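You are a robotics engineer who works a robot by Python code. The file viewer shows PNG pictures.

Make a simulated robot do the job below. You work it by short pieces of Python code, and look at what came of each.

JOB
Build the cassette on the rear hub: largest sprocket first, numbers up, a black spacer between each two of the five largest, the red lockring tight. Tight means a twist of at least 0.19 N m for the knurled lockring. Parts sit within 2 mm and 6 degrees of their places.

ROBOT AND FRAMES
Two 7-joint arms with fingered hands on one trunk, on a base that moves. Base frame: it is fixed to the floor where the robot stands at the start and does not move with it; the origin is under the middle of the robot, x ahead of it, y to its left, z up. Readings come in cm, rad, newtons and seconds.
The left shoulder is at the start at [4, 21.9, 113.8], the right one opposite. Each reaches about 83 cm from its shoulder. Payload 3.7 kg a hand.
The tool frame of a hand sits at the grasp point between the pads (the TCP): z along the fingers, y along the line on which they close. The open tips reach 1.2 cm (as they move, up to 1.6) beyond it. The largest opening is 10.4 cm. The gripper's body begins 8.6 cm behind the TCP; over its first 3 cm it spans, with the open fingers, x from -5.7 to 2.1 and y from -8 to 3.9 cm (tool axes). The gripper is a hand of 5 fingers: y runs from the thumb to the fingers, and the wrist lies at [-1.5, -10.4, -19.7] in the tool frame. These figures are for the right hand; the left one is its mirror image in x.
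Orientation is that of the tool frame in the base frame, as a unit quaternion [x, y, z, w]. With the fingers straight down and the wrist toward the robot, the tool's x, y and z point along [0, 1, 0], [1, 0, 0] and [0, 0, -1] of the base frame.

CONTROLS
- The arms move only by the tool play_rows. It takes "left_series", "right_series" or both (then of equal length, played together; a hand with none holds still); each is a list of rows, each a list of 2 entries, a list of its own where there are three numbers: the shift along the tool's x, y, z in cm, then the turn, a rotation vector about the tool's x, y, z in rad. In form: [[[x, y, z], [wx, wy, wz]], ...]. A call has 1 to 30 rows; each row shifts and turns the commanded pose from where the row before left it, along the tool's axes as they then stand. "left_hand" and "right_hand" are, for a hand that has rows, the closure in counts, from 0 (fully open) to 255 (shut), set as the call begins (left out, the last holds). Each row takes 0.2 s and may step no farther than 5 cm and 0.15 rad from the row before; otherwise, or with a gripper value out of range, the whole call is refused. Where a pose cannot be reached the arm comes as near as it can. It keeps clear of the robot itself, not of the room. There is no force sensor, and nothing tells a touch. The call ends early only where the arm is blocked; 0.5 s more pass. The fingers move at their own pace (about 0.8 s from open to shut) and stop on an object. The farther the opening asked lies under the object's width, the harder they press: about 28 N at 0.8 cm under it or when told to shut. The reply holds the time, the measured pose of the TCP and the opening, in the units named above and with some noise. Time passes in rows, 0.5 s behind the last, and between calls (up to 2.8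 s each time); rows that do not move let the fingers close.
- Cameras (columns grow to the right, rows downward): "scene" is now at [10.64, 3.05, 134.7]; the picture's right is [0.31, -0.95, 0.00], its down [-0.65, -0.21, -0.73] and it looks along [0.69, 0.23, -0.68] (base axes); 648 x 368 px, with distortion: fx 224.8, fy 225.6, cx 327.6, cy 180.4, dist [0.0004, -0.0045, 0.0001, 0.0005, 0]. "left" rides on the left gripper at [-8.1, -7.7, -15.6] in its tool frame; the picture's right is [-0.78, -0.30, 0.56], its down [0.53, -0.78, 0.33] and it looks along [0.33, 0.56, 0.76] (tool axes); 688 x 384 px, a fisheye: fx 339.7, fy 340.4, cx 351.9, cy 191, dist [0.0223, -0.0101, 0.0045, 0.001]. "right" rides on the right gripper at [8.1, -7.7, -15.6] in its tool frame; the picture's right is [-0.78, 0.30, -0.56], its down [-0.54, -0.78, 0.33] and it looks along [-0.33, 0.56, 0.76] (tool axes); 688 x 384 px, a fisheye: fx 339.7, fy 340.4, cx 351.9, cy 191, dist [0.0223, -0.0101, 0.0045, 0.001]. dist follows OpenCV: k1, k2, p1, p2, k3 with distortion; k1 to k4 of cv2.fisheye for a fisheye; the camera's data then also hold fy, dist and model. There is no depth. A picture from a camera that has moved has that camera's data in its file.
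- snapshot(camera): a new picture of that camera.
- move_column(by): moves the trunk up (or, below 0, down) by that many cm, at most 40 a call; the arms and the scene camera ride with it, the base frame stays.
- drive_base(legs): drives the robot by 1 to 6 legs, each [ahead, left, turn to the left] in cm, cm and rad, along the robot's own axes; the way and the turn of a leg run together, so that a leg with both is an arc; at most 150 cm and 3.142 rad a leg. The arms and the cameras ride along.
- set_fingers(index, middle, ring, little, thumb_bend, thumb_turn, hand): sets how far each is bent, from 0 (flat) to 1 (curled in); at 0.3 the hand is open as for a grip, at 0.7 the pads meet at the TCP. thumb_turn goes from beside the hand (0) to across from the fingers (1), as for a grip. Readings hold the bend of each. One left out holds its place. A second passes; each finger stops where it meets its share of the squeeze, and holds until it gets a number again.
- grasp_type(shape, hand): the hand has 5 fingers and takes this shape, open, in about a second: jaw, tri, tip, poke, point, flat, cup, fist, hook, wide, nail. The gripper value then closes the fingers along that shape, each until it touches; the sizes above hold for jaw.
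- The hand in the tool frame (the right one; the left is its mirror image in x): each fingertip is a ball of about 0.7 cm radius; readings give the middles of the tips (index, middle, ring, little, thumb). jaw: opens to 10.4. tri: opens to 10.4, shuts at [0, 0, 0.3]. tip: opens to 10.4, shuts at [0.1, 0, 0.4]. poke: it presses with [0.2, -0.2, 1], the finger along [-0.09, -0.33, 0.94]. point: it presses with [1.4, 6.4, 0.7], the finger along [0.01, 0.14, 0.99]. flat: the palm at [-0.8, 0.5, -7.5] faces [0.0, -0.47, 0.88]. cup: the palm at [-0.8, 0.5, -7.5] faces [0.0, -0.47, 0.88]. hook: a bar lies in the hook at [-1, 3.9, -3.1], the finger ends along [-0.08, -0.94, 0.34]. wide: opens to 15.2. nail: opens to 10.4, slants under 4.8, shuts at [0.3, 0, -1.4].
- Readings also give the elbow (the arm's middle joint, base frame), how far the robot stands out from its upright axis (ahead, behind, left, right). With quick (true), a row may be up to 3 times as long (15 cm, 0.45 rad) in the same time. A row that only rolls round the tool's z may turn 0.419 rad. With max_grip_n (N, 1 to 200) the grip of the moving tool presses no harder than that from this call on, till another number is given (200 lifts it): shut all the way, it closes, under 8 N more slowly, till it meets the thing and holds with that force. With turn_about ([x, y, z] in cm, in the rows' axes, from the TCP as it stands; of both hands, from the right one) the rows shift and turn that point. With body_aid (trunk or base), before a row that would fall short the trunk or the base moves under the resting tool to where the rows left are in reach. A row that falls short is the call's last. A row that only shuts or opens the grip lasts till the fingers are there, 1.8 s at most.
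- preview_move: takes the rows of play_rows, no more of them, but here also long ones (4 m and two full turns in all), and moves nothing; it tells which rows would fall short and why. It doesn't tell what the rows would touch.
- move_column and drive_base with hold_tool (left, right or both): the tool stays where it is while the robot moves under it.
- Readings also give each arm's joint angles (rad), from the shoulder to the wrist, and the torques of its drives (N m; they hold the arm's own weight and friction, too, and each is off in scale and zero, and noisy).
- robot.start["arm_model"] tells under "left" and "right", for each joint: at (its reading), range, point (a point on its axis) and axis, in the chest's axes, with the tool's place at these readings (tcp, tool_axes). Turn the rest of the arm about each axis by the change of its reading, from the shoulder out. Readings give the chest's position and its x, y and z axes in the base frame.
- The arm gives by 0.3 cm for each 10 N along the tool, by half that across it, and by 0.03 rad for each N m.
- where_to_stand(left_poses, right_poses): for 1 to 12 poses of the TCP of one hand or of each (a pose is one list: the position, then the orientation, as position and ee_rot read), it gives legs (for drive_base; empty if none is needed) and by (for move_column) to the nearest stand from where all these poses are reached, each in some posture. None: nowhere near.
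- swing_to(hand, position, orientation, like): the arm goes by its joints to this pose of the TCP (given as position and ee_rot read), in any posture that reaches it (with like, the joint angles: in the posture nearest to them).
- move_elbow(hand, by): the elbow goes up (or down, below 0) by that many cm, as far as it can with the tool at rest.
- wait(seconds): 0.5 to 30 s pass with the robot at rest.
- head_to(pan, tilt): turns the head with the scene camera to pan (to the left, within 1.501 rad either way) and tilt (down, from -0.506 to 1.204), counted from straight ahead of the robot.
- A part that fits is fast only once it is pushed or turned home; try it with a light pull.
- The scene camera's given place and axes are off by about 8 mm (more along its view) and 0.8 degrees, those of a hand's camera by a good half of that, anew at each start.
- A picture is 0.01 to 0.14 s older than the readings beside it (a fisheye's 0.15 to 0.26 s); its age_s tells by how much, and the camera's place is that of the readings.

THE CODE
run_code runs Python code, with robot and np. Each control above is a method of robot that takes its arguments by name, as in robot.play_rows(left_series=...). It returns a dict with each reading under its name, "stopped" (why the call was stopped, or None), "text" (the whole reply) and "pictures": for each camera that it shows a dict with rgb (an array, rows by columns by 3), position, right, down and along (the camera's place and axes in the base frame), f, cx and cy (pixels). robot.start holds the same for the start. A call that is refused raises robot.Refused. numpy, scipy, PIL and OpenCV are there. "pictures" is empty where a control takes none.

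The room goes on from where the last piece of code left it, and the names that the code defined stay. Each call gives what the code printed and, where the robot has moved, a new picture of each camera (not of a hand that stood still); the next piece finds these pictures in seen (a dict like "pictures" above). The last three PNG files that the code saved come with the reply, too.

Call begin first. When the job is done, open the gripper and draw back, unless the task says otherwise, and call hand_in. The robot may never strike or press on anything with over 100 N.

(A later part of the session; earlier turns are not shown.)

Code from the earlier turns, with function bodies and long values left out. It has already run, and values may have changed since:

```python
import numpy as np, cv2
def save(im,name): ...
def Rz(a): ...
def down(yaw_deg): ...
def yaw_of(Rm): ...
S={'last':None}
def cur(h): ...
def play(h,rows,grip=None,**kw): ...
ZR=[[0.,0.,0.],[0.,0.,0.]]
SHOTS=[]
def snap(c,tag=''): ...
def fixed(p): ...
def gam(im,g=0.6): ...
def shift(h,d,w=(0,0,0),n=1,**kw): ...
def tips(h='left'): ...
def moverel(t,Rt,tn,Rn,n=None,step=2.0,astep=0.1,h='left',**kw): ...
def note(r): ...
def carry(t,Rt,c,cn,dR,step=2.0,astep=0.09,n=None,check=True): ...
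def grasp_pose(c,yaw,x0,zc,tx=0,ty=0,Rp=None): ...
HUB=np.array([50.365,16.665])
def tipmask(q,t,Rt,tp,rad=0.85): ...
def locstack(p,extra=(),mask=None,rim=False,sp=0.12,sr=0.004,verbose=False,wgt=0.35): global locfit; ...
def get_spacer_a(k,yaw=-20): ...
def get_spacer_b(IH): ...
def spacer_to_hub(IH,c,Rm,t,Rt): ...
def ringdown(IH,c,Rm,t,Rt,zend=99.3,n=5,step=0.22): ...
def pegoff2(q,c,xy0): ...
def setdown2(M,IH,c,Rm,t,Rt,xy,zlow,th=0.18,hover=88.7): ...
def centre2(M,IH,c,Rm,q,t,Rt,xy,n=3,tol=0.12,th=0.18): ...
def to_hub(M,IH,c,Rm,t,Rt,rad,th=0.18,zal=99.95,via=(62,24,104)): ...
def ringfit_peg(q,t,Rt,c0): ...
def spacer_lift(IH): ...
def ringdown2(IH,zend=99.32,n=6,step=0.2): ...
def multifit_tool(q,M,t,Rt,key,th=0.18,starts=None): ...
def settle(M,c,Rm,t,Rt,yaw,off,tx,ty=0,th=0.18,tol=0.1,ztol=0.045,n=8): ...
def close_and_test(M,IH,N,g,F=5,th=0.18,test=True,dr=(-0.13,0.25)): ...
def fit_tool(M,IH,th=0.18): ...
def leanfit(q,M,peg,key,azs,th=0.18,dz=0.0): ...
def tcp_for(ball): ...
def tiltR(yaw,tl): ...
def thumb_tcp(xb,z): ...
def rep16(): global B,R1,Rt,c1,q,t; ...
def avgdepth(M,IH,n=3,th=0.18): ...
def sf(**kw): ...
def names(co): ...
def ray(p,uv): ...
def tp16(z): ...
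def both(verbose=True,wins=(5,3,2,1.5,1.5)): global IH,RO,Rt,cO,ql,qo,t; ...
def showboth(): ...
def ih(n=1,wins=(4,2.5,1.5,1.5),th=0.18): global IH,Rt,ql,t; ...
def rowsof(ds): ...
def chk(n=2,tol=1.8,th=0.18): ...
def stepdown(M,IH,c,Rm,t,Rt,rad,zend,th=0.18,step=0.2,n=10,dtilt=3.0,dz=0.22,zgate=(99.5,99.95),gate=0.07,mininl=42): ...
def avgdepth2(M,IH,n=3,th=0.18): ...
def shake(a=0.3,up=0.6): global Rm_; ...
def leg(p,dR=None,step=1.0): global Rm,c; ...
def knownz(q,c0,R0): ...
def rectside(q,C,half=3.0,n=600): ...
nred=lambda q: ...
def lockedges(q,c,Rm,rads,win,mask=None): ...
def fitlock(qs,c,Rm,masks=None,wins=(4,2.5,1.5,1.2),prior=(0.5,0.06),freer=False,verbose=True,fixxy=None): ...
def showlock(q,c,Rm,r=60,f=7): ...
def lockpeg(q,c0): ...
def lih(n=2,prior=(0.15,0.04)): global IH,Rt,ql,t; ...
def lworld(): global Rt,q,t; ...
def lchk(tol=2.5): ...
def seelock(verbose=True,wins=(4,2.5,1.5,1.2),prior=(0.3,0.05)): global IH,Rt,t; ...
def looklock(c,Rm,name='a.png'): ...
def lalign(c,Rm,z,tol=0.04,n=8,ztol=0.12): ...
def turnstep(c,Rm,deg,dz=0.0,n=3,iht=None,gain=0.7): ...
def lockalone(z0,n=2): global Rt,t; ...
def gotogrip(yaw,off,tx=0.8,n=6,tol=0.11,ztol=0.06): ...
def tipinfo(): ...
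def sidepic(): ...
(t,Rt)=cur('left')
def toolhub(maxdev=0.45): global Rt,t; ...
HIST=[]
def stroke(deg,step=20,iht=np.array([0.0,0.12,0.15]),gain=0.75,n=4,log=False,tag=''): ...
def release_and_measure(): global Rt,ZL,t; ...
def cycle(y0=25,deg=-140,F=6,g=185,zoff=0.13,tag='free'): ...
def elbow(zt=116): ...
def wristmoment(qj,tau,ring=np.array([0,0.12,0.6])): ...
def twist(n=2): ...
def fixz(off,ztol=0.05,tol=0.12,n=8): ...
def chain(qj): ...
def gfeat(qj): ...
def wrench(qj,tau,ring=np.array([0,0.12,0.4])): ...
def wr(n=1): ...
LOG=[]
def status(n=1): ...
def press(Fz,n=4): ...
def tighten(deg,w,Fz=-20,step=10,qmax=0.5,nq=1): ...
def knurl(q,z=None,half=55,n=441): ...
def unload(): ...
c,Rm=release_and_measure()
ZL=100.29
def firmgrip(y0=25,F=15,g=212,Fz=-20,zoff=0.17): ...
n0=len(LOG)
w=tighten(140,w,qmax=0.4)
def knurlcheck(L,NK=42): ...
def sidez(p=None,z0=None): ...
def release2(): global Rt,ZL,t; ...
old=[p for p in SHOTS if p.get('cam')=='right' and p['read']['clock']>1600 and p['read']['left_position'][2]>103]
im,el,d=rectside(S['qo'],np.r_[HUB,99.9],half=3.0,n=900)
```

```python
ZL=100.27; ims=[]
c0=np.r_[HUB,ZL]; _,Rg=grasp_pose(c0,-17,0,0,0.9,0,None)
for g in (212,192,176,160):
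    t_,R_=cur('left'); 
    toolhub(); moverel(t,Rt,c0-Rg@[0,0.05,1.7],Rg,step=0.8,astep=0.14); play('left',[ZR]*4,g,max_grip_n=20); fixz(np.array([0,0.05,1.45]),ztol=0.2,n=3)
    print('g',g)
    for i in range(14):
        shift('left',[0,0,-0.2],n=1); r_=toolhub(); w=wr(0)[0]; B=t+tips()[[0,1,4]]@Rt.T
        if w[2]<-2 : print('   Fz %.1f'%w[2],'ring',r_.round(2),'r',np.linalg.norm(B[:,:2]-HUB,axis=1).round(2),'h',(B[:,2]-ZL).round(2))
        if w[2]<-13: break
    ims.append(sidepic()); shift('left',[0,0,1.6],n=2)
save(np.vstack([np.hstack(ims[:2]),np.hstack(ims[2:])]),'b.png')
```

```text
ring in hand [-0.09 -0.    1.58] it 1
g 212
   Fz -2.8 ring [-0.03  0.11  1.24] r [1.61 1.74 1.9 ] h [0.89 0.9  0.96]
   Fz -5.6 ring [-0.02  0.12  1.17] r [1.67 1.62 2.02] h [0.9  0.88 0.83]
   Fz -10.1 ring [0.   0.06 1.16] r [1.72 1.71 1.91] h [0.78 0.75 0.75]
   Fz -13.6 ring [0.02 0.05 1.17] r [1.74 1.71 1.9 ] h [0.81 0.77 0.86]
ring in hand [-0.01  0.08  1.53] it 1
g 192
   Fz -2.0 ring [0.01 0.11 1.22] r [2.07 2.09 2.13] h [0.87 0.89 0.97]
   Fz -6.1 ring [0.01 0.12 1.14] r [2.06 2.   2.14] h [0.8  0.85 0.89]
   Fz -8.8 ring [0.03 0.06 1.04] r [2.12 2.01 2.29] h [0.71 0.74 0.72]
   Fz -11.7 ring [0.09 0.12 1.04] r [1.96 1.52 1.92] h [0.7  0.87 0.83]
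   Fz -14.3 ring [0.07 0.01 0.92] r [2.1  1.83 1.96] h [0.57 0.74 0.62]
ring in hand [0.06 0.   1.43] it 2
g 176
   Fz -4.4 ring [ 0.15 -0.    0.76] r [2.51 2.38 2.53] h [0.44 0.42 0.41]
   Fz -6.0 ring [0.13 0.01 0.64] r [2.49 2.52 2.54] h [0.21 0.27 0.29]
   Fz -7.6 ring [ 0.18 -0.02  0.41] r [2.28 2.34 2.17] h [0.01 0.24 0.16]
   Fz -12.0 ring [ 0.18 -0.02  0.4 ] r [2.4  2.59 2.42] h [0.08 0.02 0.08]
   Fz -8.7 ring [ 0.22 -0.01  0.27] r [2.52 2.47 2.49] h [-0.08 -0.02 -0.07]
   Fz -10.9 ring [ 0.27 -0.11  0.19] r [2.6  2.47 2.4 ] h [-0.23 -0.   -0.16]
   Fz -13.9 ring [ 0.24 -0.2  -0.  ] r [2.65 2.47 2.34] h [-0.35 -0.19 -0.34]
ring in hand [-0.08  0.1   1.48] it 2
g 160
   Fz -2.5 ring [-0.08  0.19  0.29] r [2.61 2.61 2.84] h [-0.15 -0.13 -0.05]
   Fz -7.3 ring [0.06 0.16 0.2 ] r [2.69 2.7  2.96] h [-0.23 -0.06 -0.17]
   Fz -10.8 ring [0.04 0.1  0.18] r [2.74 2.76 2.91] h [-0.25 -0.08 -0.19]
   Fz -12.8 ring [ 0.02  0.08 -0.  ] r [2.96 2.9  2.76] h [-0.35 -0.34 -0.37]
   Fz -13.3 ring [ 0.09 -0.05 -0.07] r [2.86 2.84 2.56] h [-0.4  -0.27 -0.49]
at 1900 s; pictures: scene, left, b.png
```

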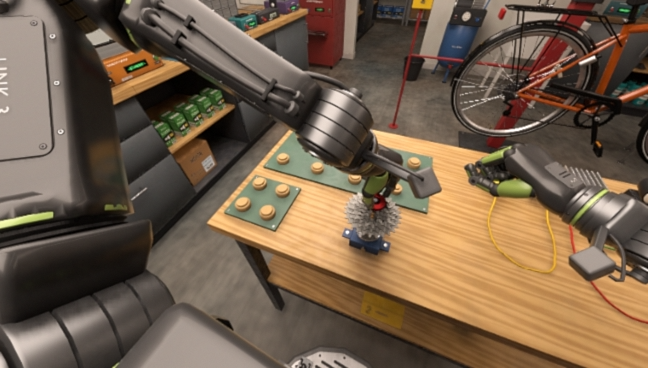

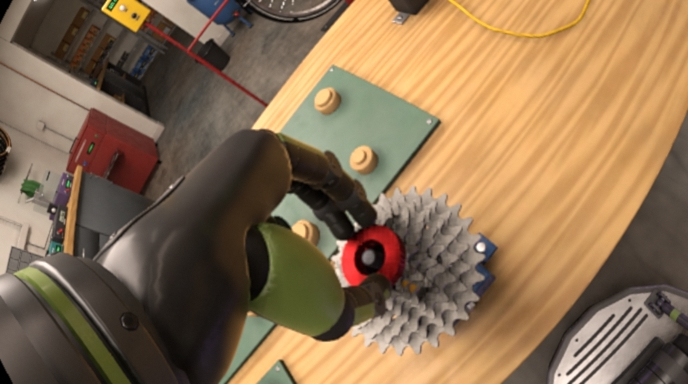

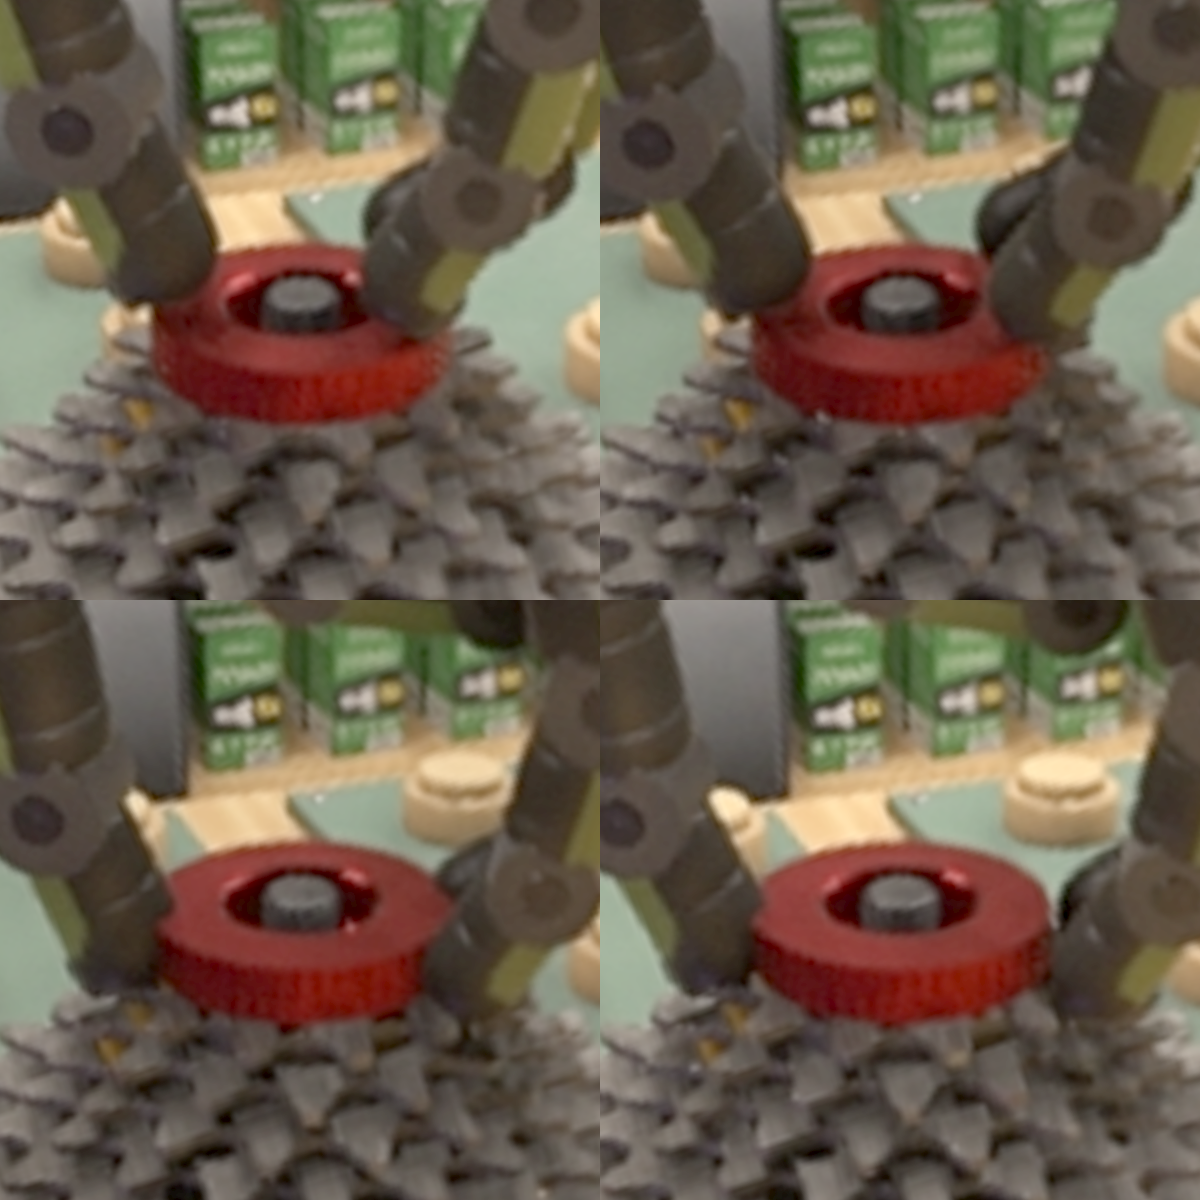

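```python
from scipy.ndimage import gaussian_filter1d as gf
def knurl_obs(p=None):
    p=snap('right') if p is None else p; c0=np.r_[HUB,ZL]; qo=locstack(p,[(c0,2.2),(c0-[0,0,0.8],2.2)],mask=tipmask(fixed(p),t,Rt,tips())); S['qo']=qo
    az,hp,a0=knurl(qo); return az,hp
olds=[p for p in SHOTS if p.get('cam')=='right' and p['read']['clock']>1600 and p['read']['left_position'][2]>103]
sp=[]
for p in olds[-12::2]:
    zz=sidez(p,100.35); az,hp,a0=knurl(S['qo'],zz); s_=hp[4:21].mean(0)*np.hanning(len(az)); ns=np.arange(30,71); sp.append([abs((s_*np.exp(-1j*np.radians(az)*k)).sum()) for k in ns])
sp=np.array(sp); print(ns[sp.argmax(1)],sp.max(1).round(1)); NK=int(ns[sp.mean(0).argmax()]); print(NK)
def kphase(p=None):
    az,hp=knurl_obs(p); s_=hp[4:21].mean(0)*np.hanning(len(az))**2; Fq=(s_*np.exp(-1j*np.radians(az)*NK)).sum(); return (-np.degrees(np.angle(Fq))/NK)%(360/NK),abs(Fq)
def deepgrip(yaw,gpre=172,Fpre=-14,tx=0.9):
    c0=np.r_[HUB,ZL]; _,Rg=grasp_pose(c0,yaw,0,0,tx,0,None); toolhub()
    moverel(t,Rt,c0-Rg@[0,0.05,1.7],Rg,step=0.8,astep=0.14); play('left',[ZR]*4,gpre,max_grip_n=20); fixz(np.array([0,0.05,1.1]),ztol=0.25,tol=0.1,n=4)
    for i in range(14):
        r_=Rt.T@(c0-t); exy=np.clip((Rt@np.r_[r_[:2]-[0,0.05],0])[:2]*0.5,-0.1,0.1)
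        shift('left',np.r_[exy,-0.25],n=1); r_=toolhub(); w=wr(0)[0]
        if w[2]<Fpre and r_[2]<0.2 or w[2]<Fpre-10: break
    return status(0)
r_,w=deepgrip(5)
print('knurl',np.round(kphase(),2))
for F_,g in ((8,195),(14,210),(20,225)):
    play('left',[ZR]*6,g,max_grip_n=F_); r_,w=status(0); print('knurl',np.round(kphase(),2))
    if r_[2]>0.35: break
save(sidepic(),'b.png')
```

```text
[47 45 46 47 47 46] [2.3 2.1 1.8 2.3 2.  1.9]
46
ring in hand [-0.07  0.09  1.15] it 2
yaw 5 ring [-0.01 -0.01  0.14] w 3.35 r [2.53 2.38 2.39] h [-0.18 -0.1  -0.09] F [  0.  -2. -14.] twist [-0.07]
knurl [6.58 1.92]
yaw 5 ring [-0.36 -0.03 -0.12] w 2.75 r [2.26 2.16 2.18] h [-0.54 -0.17 -0.49] F [-0. -7. -9.] twist [0.02]
knurl [7.12 1.75]
yaw 5 ring [-0.36  0.02 -0.16] w 2.86 r [2.13 2.21 2.14] h [-0.48 -0.21 -0.33] F [ 1. -7. -9.] twist [-0.14]
knurl [6.82 1.54]
yaw 5 ring [-0.44  0.01 -0.16] w 2.69 r [2.13 2.12 2.18] h [-0.47 -0.14 -0.4 ] F [ 0. -9. -9.] twist [-0.16]
knurl [6.31 1.43]
at 1928 s; pictures: scene, left, b.png
```

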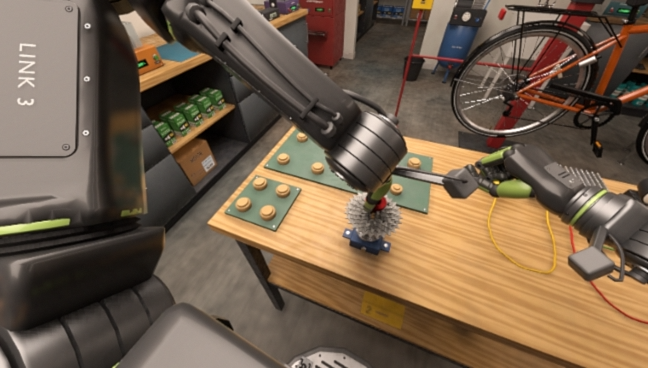

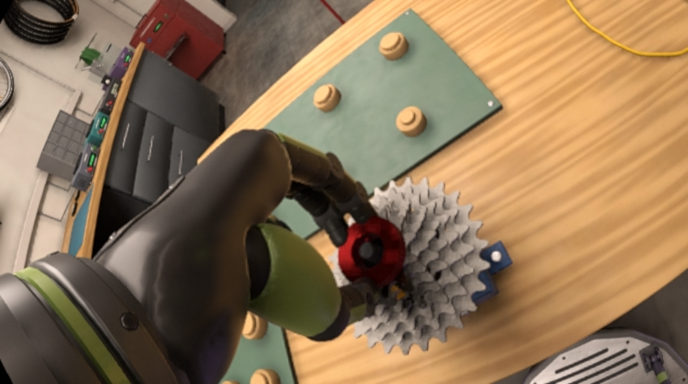

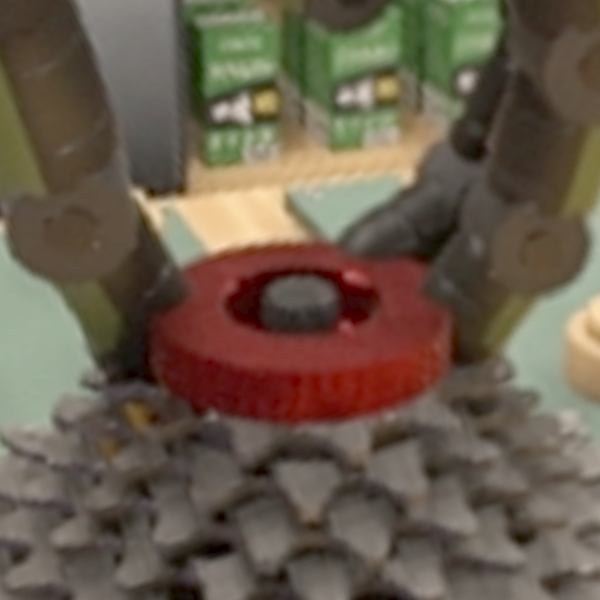

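```python
def tighten2(deg,w,Fz=-12,step=3,qmax=0.45,nq=1,n=2,kn=True):
    for i in range(int(round(deg/step))):
        c0=np.r_[HUB,ZL]; e=np.r_[np.clip(-w[:2]*0.012,-0.1,0.1),np.clip((Fz-w[2])*0.015,-0.1,0.15)]
        r=carry(t,Rt,c0,c0+e,Rz(np.radians(-step)),n=n,check=False); r_,w=status(nq)
        if kn and yaw_of(Rt)>-50: print('      knurl',np.round(kphase(),2))
        if r['stopped'] or np.linalg.norm(r_[:2]-[0,0.1])>0.9 or -w[5]>qmax or np.linalg.norm(w[:3])>45 or S['last']['left_width']<1.7: print('stop',r['stopped']); break
    return w
w=tighten2(30,w)
save(sidepic(),'b.png')
```

```text
yaw 2 ring [-0.67  0.   -0.23] w 1.35 r [1.87 1.94 1.37] h [-0.59 -0.53 -0.  ] F [ -2. -16. -13.] twist [ 0.16 -0.03]
      knurl [2.25 1.43]
stop None
at 1935 s; pictures: scene, left, b.png
```

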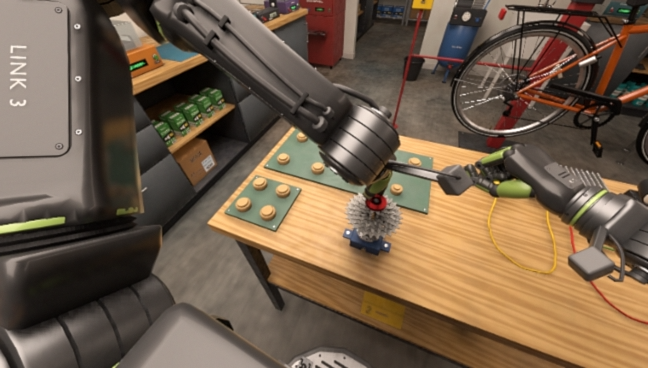

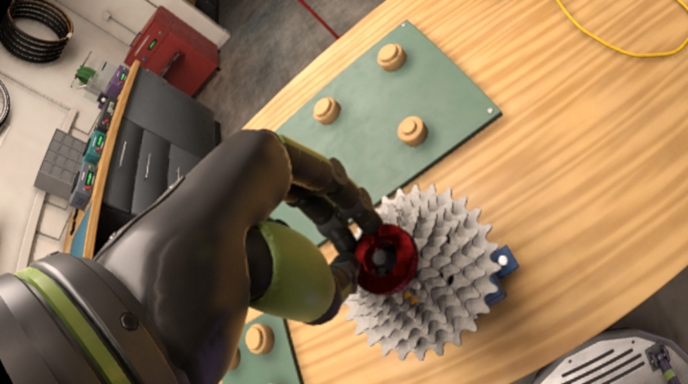

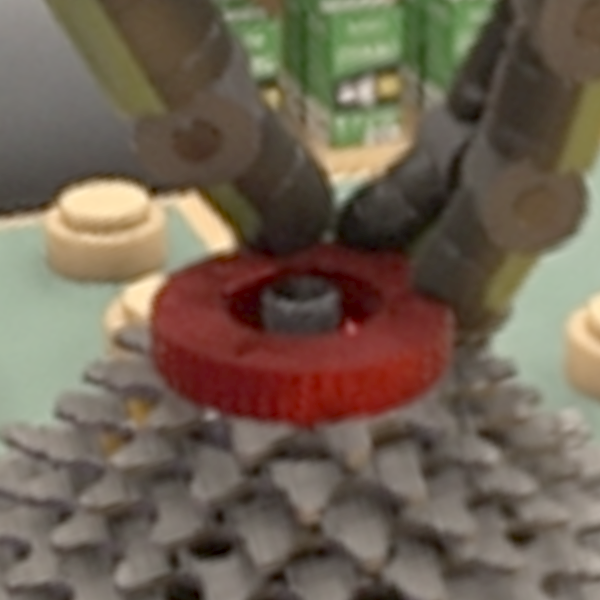

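```python
import inspect
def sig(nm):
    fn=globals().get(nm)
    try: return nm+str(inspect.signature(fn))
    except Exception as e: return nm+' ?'
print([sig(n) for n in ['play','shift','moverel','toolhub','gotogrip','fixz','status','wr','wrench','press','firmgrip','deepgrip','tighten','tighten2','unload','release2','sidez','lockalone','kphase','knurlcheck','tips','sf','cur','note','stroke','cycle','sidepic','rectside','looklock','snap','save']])
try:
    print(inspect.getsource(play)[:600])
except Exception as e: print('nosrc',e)
r=robot.play_rows(left_series=[[[0,0,0],[0,0,0]]]*3,left_hand=120)
print(r['left_position'],r['left_width'],r['left_fingertips'])
r=robot.play_rows(left_series=[[[0,0,-0.5],[0,0,0]]]*4,left_hand=120)
print(r['left_position'],r['left_ee_rot'],r['left_width'],r['left_fingertips'])
```

```text
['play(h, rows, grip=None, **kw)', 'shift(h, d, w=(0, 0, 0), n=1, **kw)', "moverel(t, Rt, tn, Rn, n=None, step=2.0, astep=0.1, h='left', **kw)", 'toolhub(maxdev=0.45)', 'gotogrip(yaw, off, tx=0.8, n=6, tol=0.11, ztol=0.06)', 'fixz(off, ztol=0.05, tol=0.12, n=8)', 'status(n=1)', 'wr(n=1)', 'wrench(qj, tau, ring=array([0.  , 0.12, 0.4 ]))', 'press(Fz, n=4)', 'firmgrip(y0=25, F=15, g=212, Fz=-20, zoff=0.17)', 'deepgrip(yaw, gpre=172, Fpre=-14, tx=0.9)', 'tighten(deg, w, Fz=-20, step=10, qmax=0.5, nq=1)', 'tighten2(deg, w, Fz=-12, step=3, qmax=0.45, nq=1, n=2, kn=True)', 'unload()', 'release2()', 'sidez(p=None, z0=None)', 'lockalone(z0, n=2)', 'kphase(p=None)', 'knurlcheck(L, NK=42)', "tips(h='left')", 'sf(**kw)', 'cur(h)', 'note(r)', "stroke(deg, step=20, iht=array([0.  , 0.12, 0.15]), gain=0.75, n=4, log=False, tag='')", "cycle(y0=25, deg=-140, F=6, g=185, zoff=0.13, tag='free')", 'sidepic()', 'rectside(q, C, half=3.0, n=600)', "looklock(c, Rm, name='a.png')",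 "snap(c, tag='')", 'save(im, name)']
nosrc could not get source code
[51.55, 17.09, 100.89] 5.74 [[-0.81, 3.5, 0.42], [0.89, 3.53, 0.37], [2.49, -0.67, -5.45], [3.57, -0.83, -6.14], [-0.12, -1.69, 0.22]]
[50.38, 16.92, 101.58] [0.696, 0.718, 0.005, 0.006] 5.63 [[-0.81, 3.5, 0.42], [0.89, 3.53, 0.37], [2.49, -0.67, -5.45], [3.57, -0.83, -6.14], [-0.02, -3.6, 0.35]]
at 1939 s; pictures: scene, left
```

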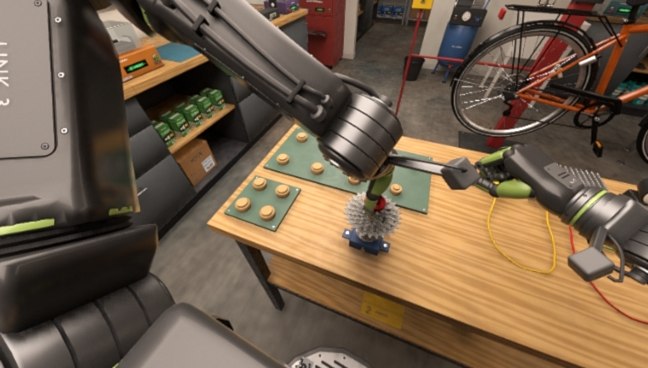

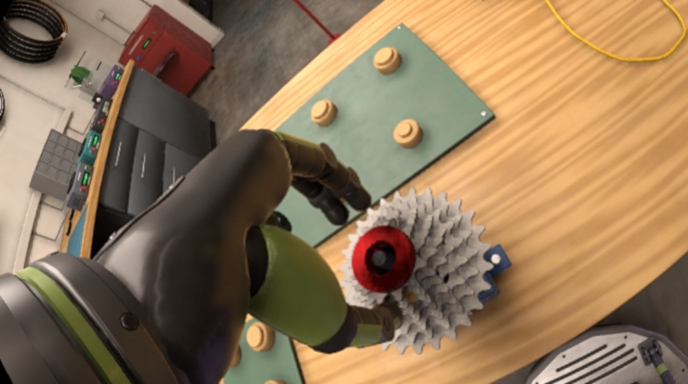

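```python
S['bias']=np.zeros(3)
r=robot.play_rows(left_series=[[[0,0,-0.5],[0,0,0]]]*2,left_hand=120)
try: note(r)
except Exception as e: print('note',e)
print(r['left_position'])
print('sidez',sidez())
try:
    print(lockalone(100.27))
except Exception as e: print('la',e)
try: print('kphase',kphase())
except Exception as e: print(e)
sidepic()
```

```text
[50.36, 17.05, 102.74]
sidez 100.27441671399455
ring off [-0.003 -0.016] z 100.279 tilt [0.  0.8] [(90, 112), (89, 116)]
ring off [-0.006 -0.019] z 100.281 tilt [-0.   0.8] [(94, 112), (90, 115)]
(array([ 50.361,  16.647, 100.28 ]), array([[ 1.   ,  0.   , -0.   ],
       [ 0.   ,  1.   ,  0.015],
       [ 0.   , -0.015,  1.   ]]))
kphase (np.float64(6.572014474808823), np.float64(1.68308868070507))
at 1940 s; pictures: scene, left
```

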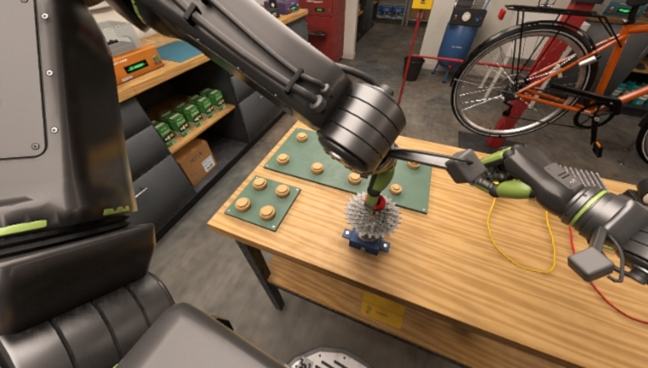

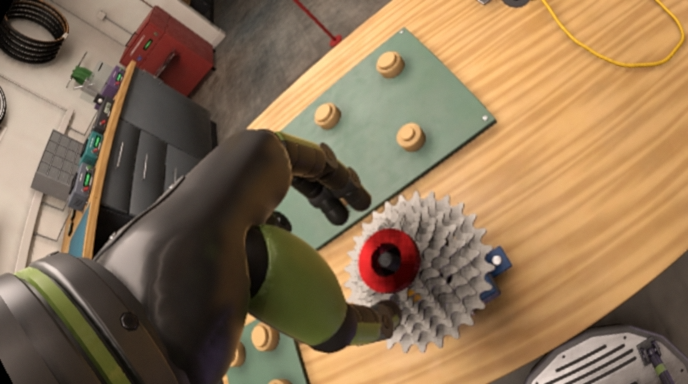

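```python
from PIL import Image
p=snap('right')
print(p.keys())
im=Image.fromarray(p['rgb']); im.resize((1376,768),Image.LANCZOS).save('a.png')
acc=np.mean([rectside(snap('right'),np.array([50.365,16.665,99.6]),3.6,900).astype(float) for i in range(6)],axis=0)
Image.fromarray(np.clip(acc*1.3,0,255).astype(np.uint8)).save('b.png')
```

```text
dict_keys(['position', 'right', 'down', 'along', 'f', 'cx', 'cy', 'fy', 'dist', 'model', 'age_s', 'rgb', 'cam', 'tag', 'read', 'id'])
Traceback (most recent call last):
  File "code298", line 5, in <module>
    acc=np.mean([rectside(snap('right'),np.array([50.365,16.665,99.6]),3.6,900).astype(float) for i in range(6)],axis=0)
                 ^^^^^^^^^^^^^^^^^^^^^^^^^^^^^^^^^^^^^^^^^^^^^^^^^^^^^^^^^^^^^^^^^^^^^
AttributeError: 'tuple' object has no attribute 'astype'
at 1940 s; pictures: a.png
```

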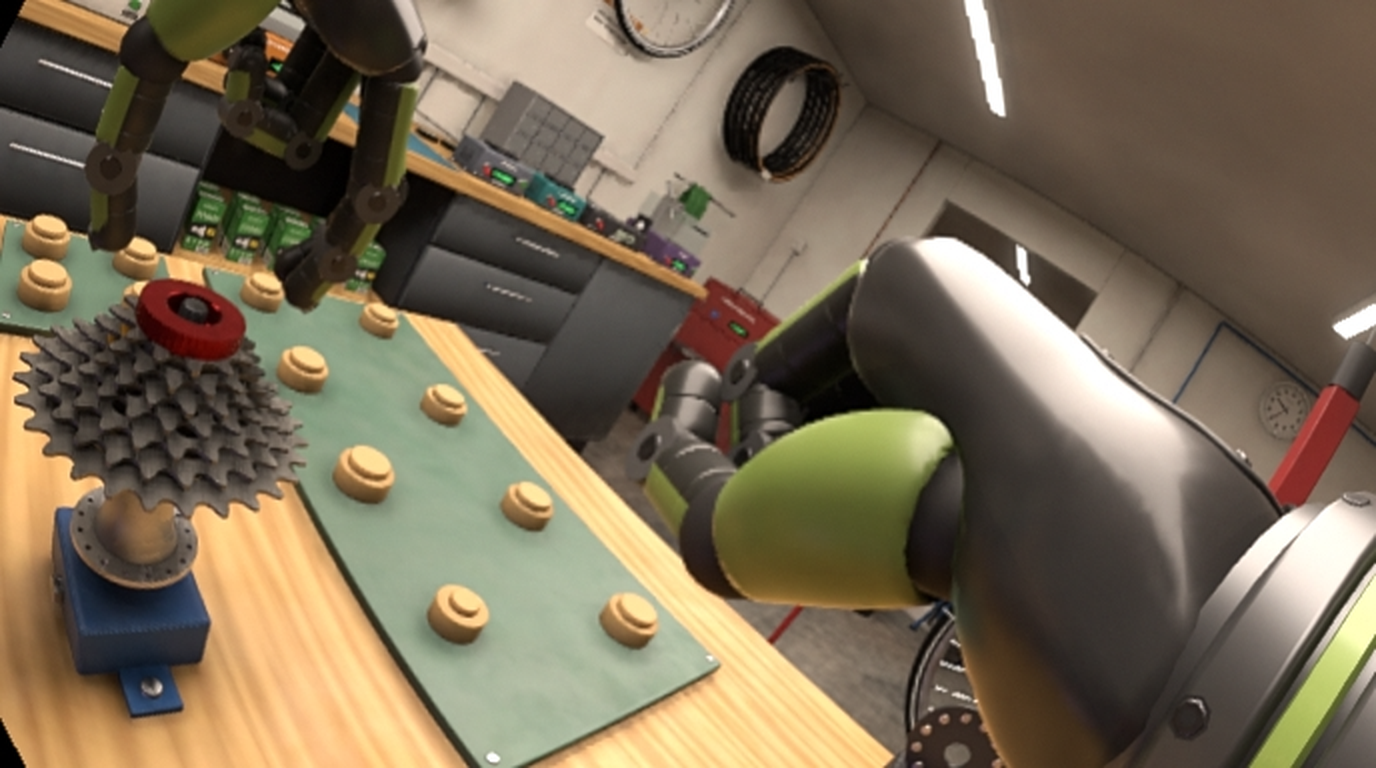

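```python
import dis
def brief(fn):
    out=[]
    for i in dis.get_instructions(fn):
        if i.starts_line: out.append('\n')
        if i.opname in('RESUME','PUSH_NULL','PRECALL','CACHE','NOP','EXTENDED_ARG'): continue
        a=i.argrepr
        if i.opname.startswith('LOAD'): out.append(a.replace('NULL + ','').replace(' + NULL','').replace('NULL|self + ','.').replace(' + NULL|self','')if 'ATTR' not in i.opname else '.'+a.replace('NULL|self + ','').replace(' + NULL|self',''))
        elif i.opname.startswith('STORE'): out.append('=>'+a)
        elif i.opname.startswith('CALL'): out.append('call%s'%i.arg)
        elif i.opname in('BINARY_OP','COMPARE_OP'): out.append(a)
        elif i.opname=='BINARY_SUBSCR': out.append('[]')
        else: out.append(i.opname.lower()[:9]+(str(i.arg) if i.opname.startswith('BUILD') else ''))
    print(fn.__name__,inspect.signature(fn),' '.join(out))
for fn in [deepgrip,gotogrip,fixz,status,press,toolhub]: brief(fn)
```

```text
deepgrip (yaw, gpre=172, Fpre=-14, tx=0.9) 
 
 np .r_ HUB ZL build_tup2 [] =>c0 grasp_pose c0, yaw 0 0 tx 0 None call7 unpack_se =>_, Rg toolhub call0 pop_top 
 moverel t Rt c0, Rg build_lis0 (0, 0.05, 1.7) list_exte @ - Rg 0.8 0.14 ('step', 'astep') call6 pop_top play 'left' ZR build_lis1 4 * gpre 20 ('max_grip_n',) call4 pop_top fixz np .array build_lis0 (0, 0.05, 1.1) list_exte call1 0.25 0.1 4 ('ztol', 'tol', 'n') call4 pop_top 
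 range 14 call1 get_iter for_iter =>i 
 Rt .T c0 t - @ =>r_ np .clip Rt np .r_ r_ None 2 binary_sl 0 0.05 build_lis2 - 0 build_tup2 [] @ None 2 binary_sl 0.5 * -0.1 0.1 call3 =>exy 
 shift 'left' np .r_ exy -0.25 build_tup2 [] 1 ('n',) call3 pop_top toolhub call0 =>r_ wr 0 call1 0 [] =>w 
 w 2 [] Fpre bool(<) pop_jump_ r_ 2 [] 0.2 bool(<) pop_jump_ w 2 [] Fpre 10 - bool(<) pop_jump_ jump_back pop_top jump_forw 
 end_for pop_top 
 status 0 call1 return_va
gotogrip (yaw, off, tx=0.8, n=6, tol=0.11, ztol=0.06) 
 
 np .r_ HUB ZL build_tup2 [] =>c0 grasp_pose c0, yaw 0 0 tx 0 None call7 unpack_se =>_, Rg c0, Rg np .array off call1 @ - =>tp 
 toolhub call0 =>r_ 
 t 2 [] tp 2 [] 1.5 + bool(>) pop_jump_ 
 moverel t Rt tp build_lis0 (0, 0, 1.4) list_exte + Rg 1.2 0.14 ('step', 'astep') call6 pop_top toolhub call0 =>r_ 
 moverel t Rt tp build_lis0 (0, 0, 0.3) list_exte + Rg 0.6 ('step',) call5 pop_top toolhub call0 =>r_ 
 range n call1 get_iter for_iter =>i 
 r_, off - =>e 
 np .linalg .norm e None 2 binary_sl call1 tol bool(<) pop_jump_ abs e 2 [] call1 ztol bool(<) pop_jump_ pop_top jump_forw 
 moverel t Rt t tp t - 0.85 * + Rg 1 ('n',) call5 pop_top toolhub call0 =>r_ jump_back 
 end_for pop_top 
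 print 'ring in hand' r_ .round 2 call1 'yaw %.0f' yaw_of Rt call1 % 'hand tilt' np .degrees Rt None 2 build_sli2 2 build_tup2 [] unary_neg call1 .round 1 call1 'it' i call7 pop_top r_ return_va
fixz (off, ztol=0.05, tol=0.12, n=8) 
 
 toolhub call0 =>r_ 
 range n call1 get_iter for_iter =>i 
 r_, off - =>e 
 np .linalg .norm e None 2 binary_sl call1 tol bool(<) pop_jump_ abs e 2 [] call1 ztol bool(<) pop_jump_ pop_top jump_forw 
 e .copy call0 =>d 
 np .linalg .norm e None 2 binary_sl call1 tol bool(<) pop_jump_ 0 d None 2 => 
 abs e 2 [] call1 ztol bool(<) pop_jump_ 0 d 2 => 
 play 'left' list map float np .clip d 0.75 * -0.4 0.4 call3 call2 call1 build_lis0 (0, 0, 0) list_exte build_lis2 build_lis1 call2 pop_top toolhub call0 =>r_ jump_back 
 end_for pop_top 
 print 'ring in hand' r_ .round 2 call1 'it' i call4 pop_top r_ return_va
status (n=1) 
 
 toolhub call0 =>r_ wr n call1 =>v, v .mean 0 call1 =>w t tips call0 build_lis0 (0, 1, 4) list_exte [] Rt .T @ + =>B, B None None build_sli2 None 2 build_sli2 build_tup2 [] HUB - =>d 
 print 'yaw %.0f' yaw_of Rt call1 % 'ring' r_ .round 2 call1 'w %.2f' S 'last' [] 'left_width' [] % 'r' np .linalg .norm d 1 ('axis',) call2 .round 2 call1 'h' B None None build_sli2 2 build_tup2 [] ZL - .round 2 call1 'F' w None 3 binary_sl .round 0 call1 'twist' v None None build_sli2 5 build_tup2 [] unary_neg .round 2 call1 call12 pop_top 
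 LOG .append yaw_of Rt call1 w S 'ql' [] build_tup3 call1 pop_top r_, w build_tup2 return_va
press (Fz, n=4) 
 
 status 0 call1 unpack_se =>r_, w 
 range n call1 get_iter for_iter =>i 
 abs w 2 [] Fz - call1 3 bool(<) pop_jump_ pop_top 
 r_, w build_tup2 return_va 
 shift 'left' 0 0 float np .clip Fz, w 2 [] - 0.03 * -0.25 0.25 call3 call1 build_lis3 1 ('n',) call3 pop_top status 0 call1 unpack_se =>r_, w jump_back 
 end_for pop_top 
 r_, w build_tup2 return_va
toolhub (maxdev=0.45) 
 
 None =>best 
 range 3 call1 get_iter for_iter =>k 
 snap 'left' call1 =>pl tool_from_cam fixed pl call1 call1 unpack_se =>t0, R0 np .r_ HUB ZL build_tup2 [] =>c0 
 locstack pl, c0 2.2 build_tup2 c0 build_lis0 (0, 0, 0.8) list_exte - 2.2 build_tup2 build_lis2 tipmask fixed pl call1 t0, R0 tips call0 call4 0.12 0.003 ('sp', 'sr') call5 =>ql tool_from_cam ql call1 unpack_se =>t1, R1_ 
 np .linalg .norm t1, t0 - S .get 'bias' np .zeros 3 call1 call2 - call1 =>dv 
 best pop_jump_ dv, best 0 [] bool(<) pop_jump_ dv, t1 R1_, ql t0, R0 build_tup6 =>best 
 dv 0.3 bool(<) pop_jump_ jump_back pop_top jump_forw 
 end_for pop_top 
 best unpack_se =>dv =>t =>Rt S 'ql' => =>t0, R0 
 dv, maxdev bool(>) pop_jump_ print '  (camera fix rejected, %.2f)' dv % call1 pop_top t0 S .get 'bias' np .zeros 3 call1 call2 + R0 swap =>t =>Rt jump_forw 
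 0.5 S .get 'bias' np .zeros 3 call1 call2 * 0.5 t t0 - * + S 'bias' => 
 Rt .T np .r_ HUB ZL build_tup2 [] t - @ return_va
at 1940 s; pictures: none, as the robot has not moved
```

```python
S['bias']=np.zeros(3)
def st(n=0):
    r_,w=status(n)
    T=tips()[[0,1,4]]
    print('    tips',T.round(2).tolist(),'bend',S['last']['left_bend'])
    return r_,w
r_,w=deepgrip(22,172,-12,0.9)
st(1)
print(kphase())
sidepic()
```

```text
(camera fix rejected, 0.55)
ring in hand [-0.06  0.09  1.1 ] it 3
yaw 22 ring [0.03 0.07 0.02] w 3.51 r [2.63 2.6  2.52] h [-0.28 -0.23 -0.4 ] F [ -2.  -2. -13.] twist [-0.05]
yaw 22 ring [ 0.03  0.07 -0.  ] w 3.52 r [2.63 2.6  2.52] h [-0.29 -0.24 -0.42] F [ -2.  -2. -14.] twist [-0.05 -0.05]
    tips [[-0.94, 2.51, 0.35], [0.9, 2.51, 0.3], [-0.04, -2.46, 0.36]] bend [0.56, 0.57, 0.95, 0.96, 0.57, 1.0]
(np.float64(6.031583330749657), np.float64(2.2652607750482625))
at 1961 s; pictures: scene, left
```

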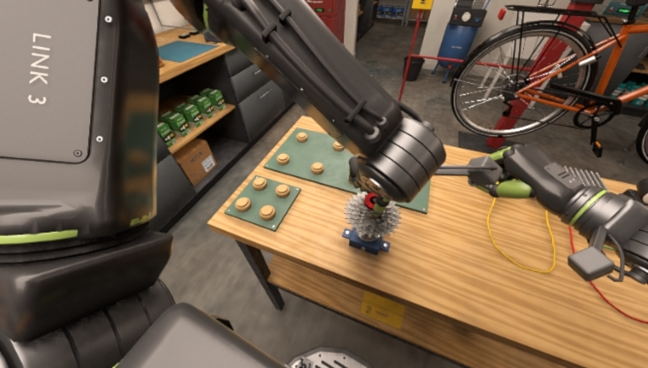

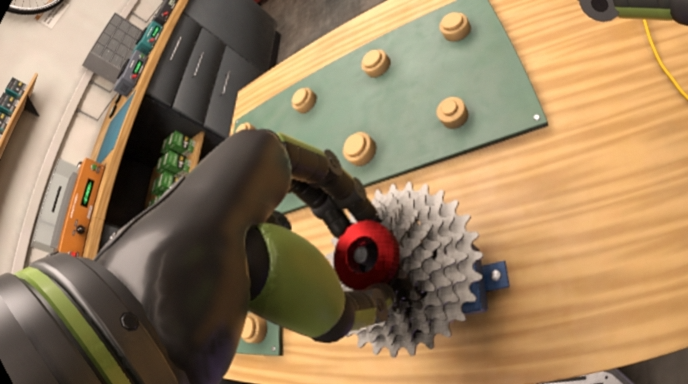

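```python
play('left',[ZR]*3,200,max_grip_n=8); st(0)
shift('left',[0,0,0.15]); st(0)
play('left',[ZR]*3,200,max_grip_n=12); st(1)
```

```text
yaw 22 ring [ 0.03  0.19 -0.1 ] w 3.11 r [2.28 2.39 2.21] h [-0.46 -0.19 -0.42] F [  0.  -0. -10.] twist [0.03]
    tips [[-0.96, 2.24, 0.39], [1.08, 2.33, 0.13], [0.02, -2.03, 0.29]] bend [0.59, 0.6, 0.97, 0.98, 0.6, 1.0]
yaw 22 ring [ 0.06  0.2  -0.15] w 3.22 r [2.2  2.12 2.07] h [-0.53 -0.2  -0.35] F [ 0.  1. -8.] twist [0.12]
    tips [[-0.91, 2.17, 0.4], [1.02, 2.08, 0.08], [0.04, -1.88, 0.18]] bend [0.59, 0.6, 1.0, 1.0, 0.59, 1.0]
yaw 22 ring [ 0.06  0.21 -0.15] w 3.14 r [2.19 2.1  2.09] h [-0.4  -0.21 -0.34] F [ 1. -0. -7.] twist [0.07 0.07]
    tips [[-0.98, 2.13, 0.27], [1.02, 2.08, 0.08], [0.04, -1.88, 0.18]] bend [0.6, 0.6, 1.0, 1.0, 0.59, 1.0]
at 1974 s; pictures: scene, left
```

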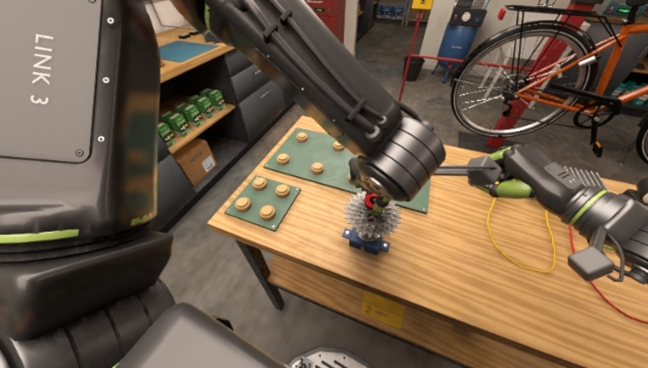

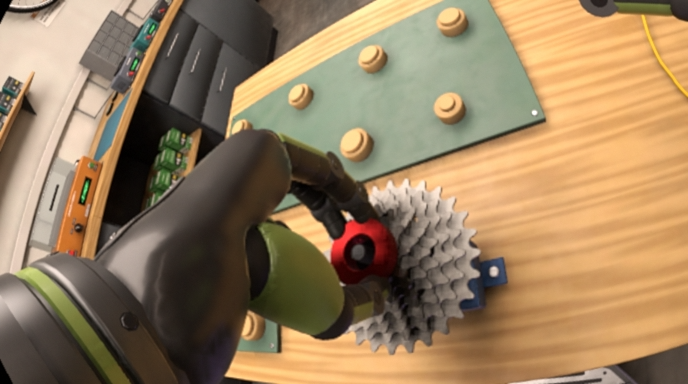

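```python
def kp(n=2):
    v=[kphase() for i in range(n)]
    return [(round(float(a),2),round(float(b),1)) for a,b in v]
def turnstep(deg,r_,n=1,**kw):
    ax=Rt.T@np.array([0,0,-1.0])
    rows=[[[0,0,0],list(map(float,ax*np.radians(deg)/n))]]*n
    return play('left',rows,turn_about=[float(r_[0]),float(r_[1]),float(r_[2])],**kw)
r_,w=st(1); print(kp())
for i in range(4):
    turnstep(3,r_)
    r_,w=st(0); print('   k',kp(1))
    if abs(r_[0])>0.35 or np.linalg.norm(w[:2])>12: break
```

```text
yaw 22 ring [ 0.06  0.2  -0.18] w 3.13 r [2.2  2.11 2.08] h [-0.44 -0.25 -0.38] F [ 1. -0. -7.] twist [0.07 0.07]
    tips [[-0.98, 2.13, 0.27], [1.02, 2.08, 0.08], [0.04, -1.88, 0.18]] bend [0.6, 0.6, 1.0, 1.0, 0.59, 1.0]
[(6.31, 2.2), (6.37, 2.3)]
yaw 19 ring [-0.02  0.23 -0.17] w 3.14 r [2.13 2.12 2.16] h [-0.43 -0.23 -0.38] F [-0. -1. -6.] twist [0.09]
    tips [[-0.98, 2.13, 0.27], [1.02, 2.08, 0.08], [-0.09, -1.93, 0.2]] bend [0.59, 0.6, 1.0, 1.0, 0.59, 1.0]
   k [(6.34, 2.5)]
yaw 17 ring [-0.07  0.18 -0.14] w 3.12 r [2.15 2.21 2.22] h [-0.41 -0.15 -0.46] F [ 1. -1. -7.] twist [0.2]
    tips [[-0.98, 2.13, 0.27], [0.98, 2.13, 0.02], [-0.18, -2.04, 0.31]] bend [0.6, 0.61, 1.0, 1.0, 0.6, 1.0]
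   k [(6.49, 2.2)]
yaw 13 ring [-0.14  0.17 -0.13] w 3.05 r [2.14 2.25 2.15] h [-0.42 -0.13 -0.44] F [  1.  -4. -10.] twist [0.12]
    tips [[-0.94, 2.16, 0.3], [0.98, 2.13, 0.02], [-0.31, -1.97, 0.3]] bend [0.59, 0.61, 1.0, 1.0, 0.6, 1.0]
   k [(6.14, 2.2)]
yaw 11 ring [-0.16  0.12 -0.16] w 3.07 r [2.06 2.31 2.13] h [-0.49 -0.15 -0.46] F [ 3. -3. -7.] twist [0.21]
    tips [[-0.89, 2.04, 0.34], [0.98, 2.13, 0.02], [-0.41, -2.0, 0.29]] bend [0.59, 0.61, 1.0, 1.0, 0.6, 0.99]
   k [(6.25, 2.4)]
at 2003 s; pictures: scene, left
```

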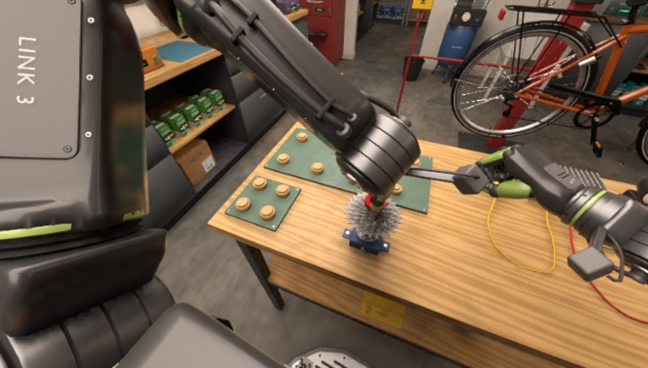

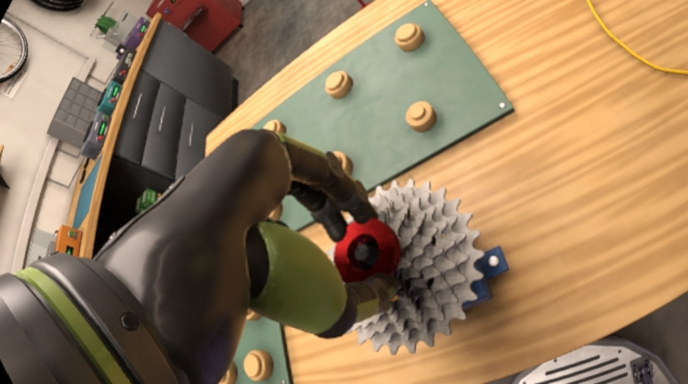

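```python
def zoom(cam,C,half=70,k=6,n=4):
    import cv2
    acc=[];
    for i in range(n):
        p=snap(cam); acc.append(p['rgb'].astype(float))
    im=np.mean(acc,axis=0)
    d=np.array(C)-p['position']; v=np.array([d@p['right'],d@p['down'],d@p['along']])
    uv,_=cv2.fisheye.projectPoints(v.reshape(1,1,3),np.zeros(3),np.zeros(3),np.array([[p['f'],0,p['cx']],[0,p['fy'],p['cy']],[0,0,1]]),np.array(p['dist'],float))
    u,v_=uv.ravel(); u=int(u);v_=int(v_)
    im=255*(np.clip(im,0,255)/255)**0.6
    return Image.fromarray(im.astype(np.uint8)).crop((u-half,v_-half,u+half,v_+half)).resize((2*half*k,2*half*k),Image.BICUBIC)
a=zoom('right',[50.365,16.665,100.3],60,6); b=zoom('left',[50.365,16.665,100.3],60,6)
W=Image.new('RGB',(1440,720)); W.paste(a,(0,0)); W.paste(b,(720,0)); W.save('a.png')
r_,w=st(3)
```

```text
Traceback (most recent call last):
  File "code287", line 8, in status
    r_=toolhub(); v=wr(n); w=v.mean(0); B=t+tips()[[0,1,4]]@Rt.T; d=B[:,:2]-HUB
  File "code277", line 7, in toolhub
    ql=locstack(pl,[(c0,2.2),(c0-[0,0,0.8],2.2)],tipmask(fixed(pl),t0,R0,tips()),sp=0.12,sr=0.003); t1,R1_=tool_from_cam(ql)
  File "code93", line 14, in locstack
    q=locfull(p,extra,rim=False,verbose=False,sp=sp,sr=sr); d=DEL[p['id']].copy(); q0=fixed(p)
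  File "code79", line 37, in locfull
    for k,P in W.items():
               ^^^^^^^
AttributeError: 'Image' object has no attribute 'items'
at 2008 s; pictures: a.png
```

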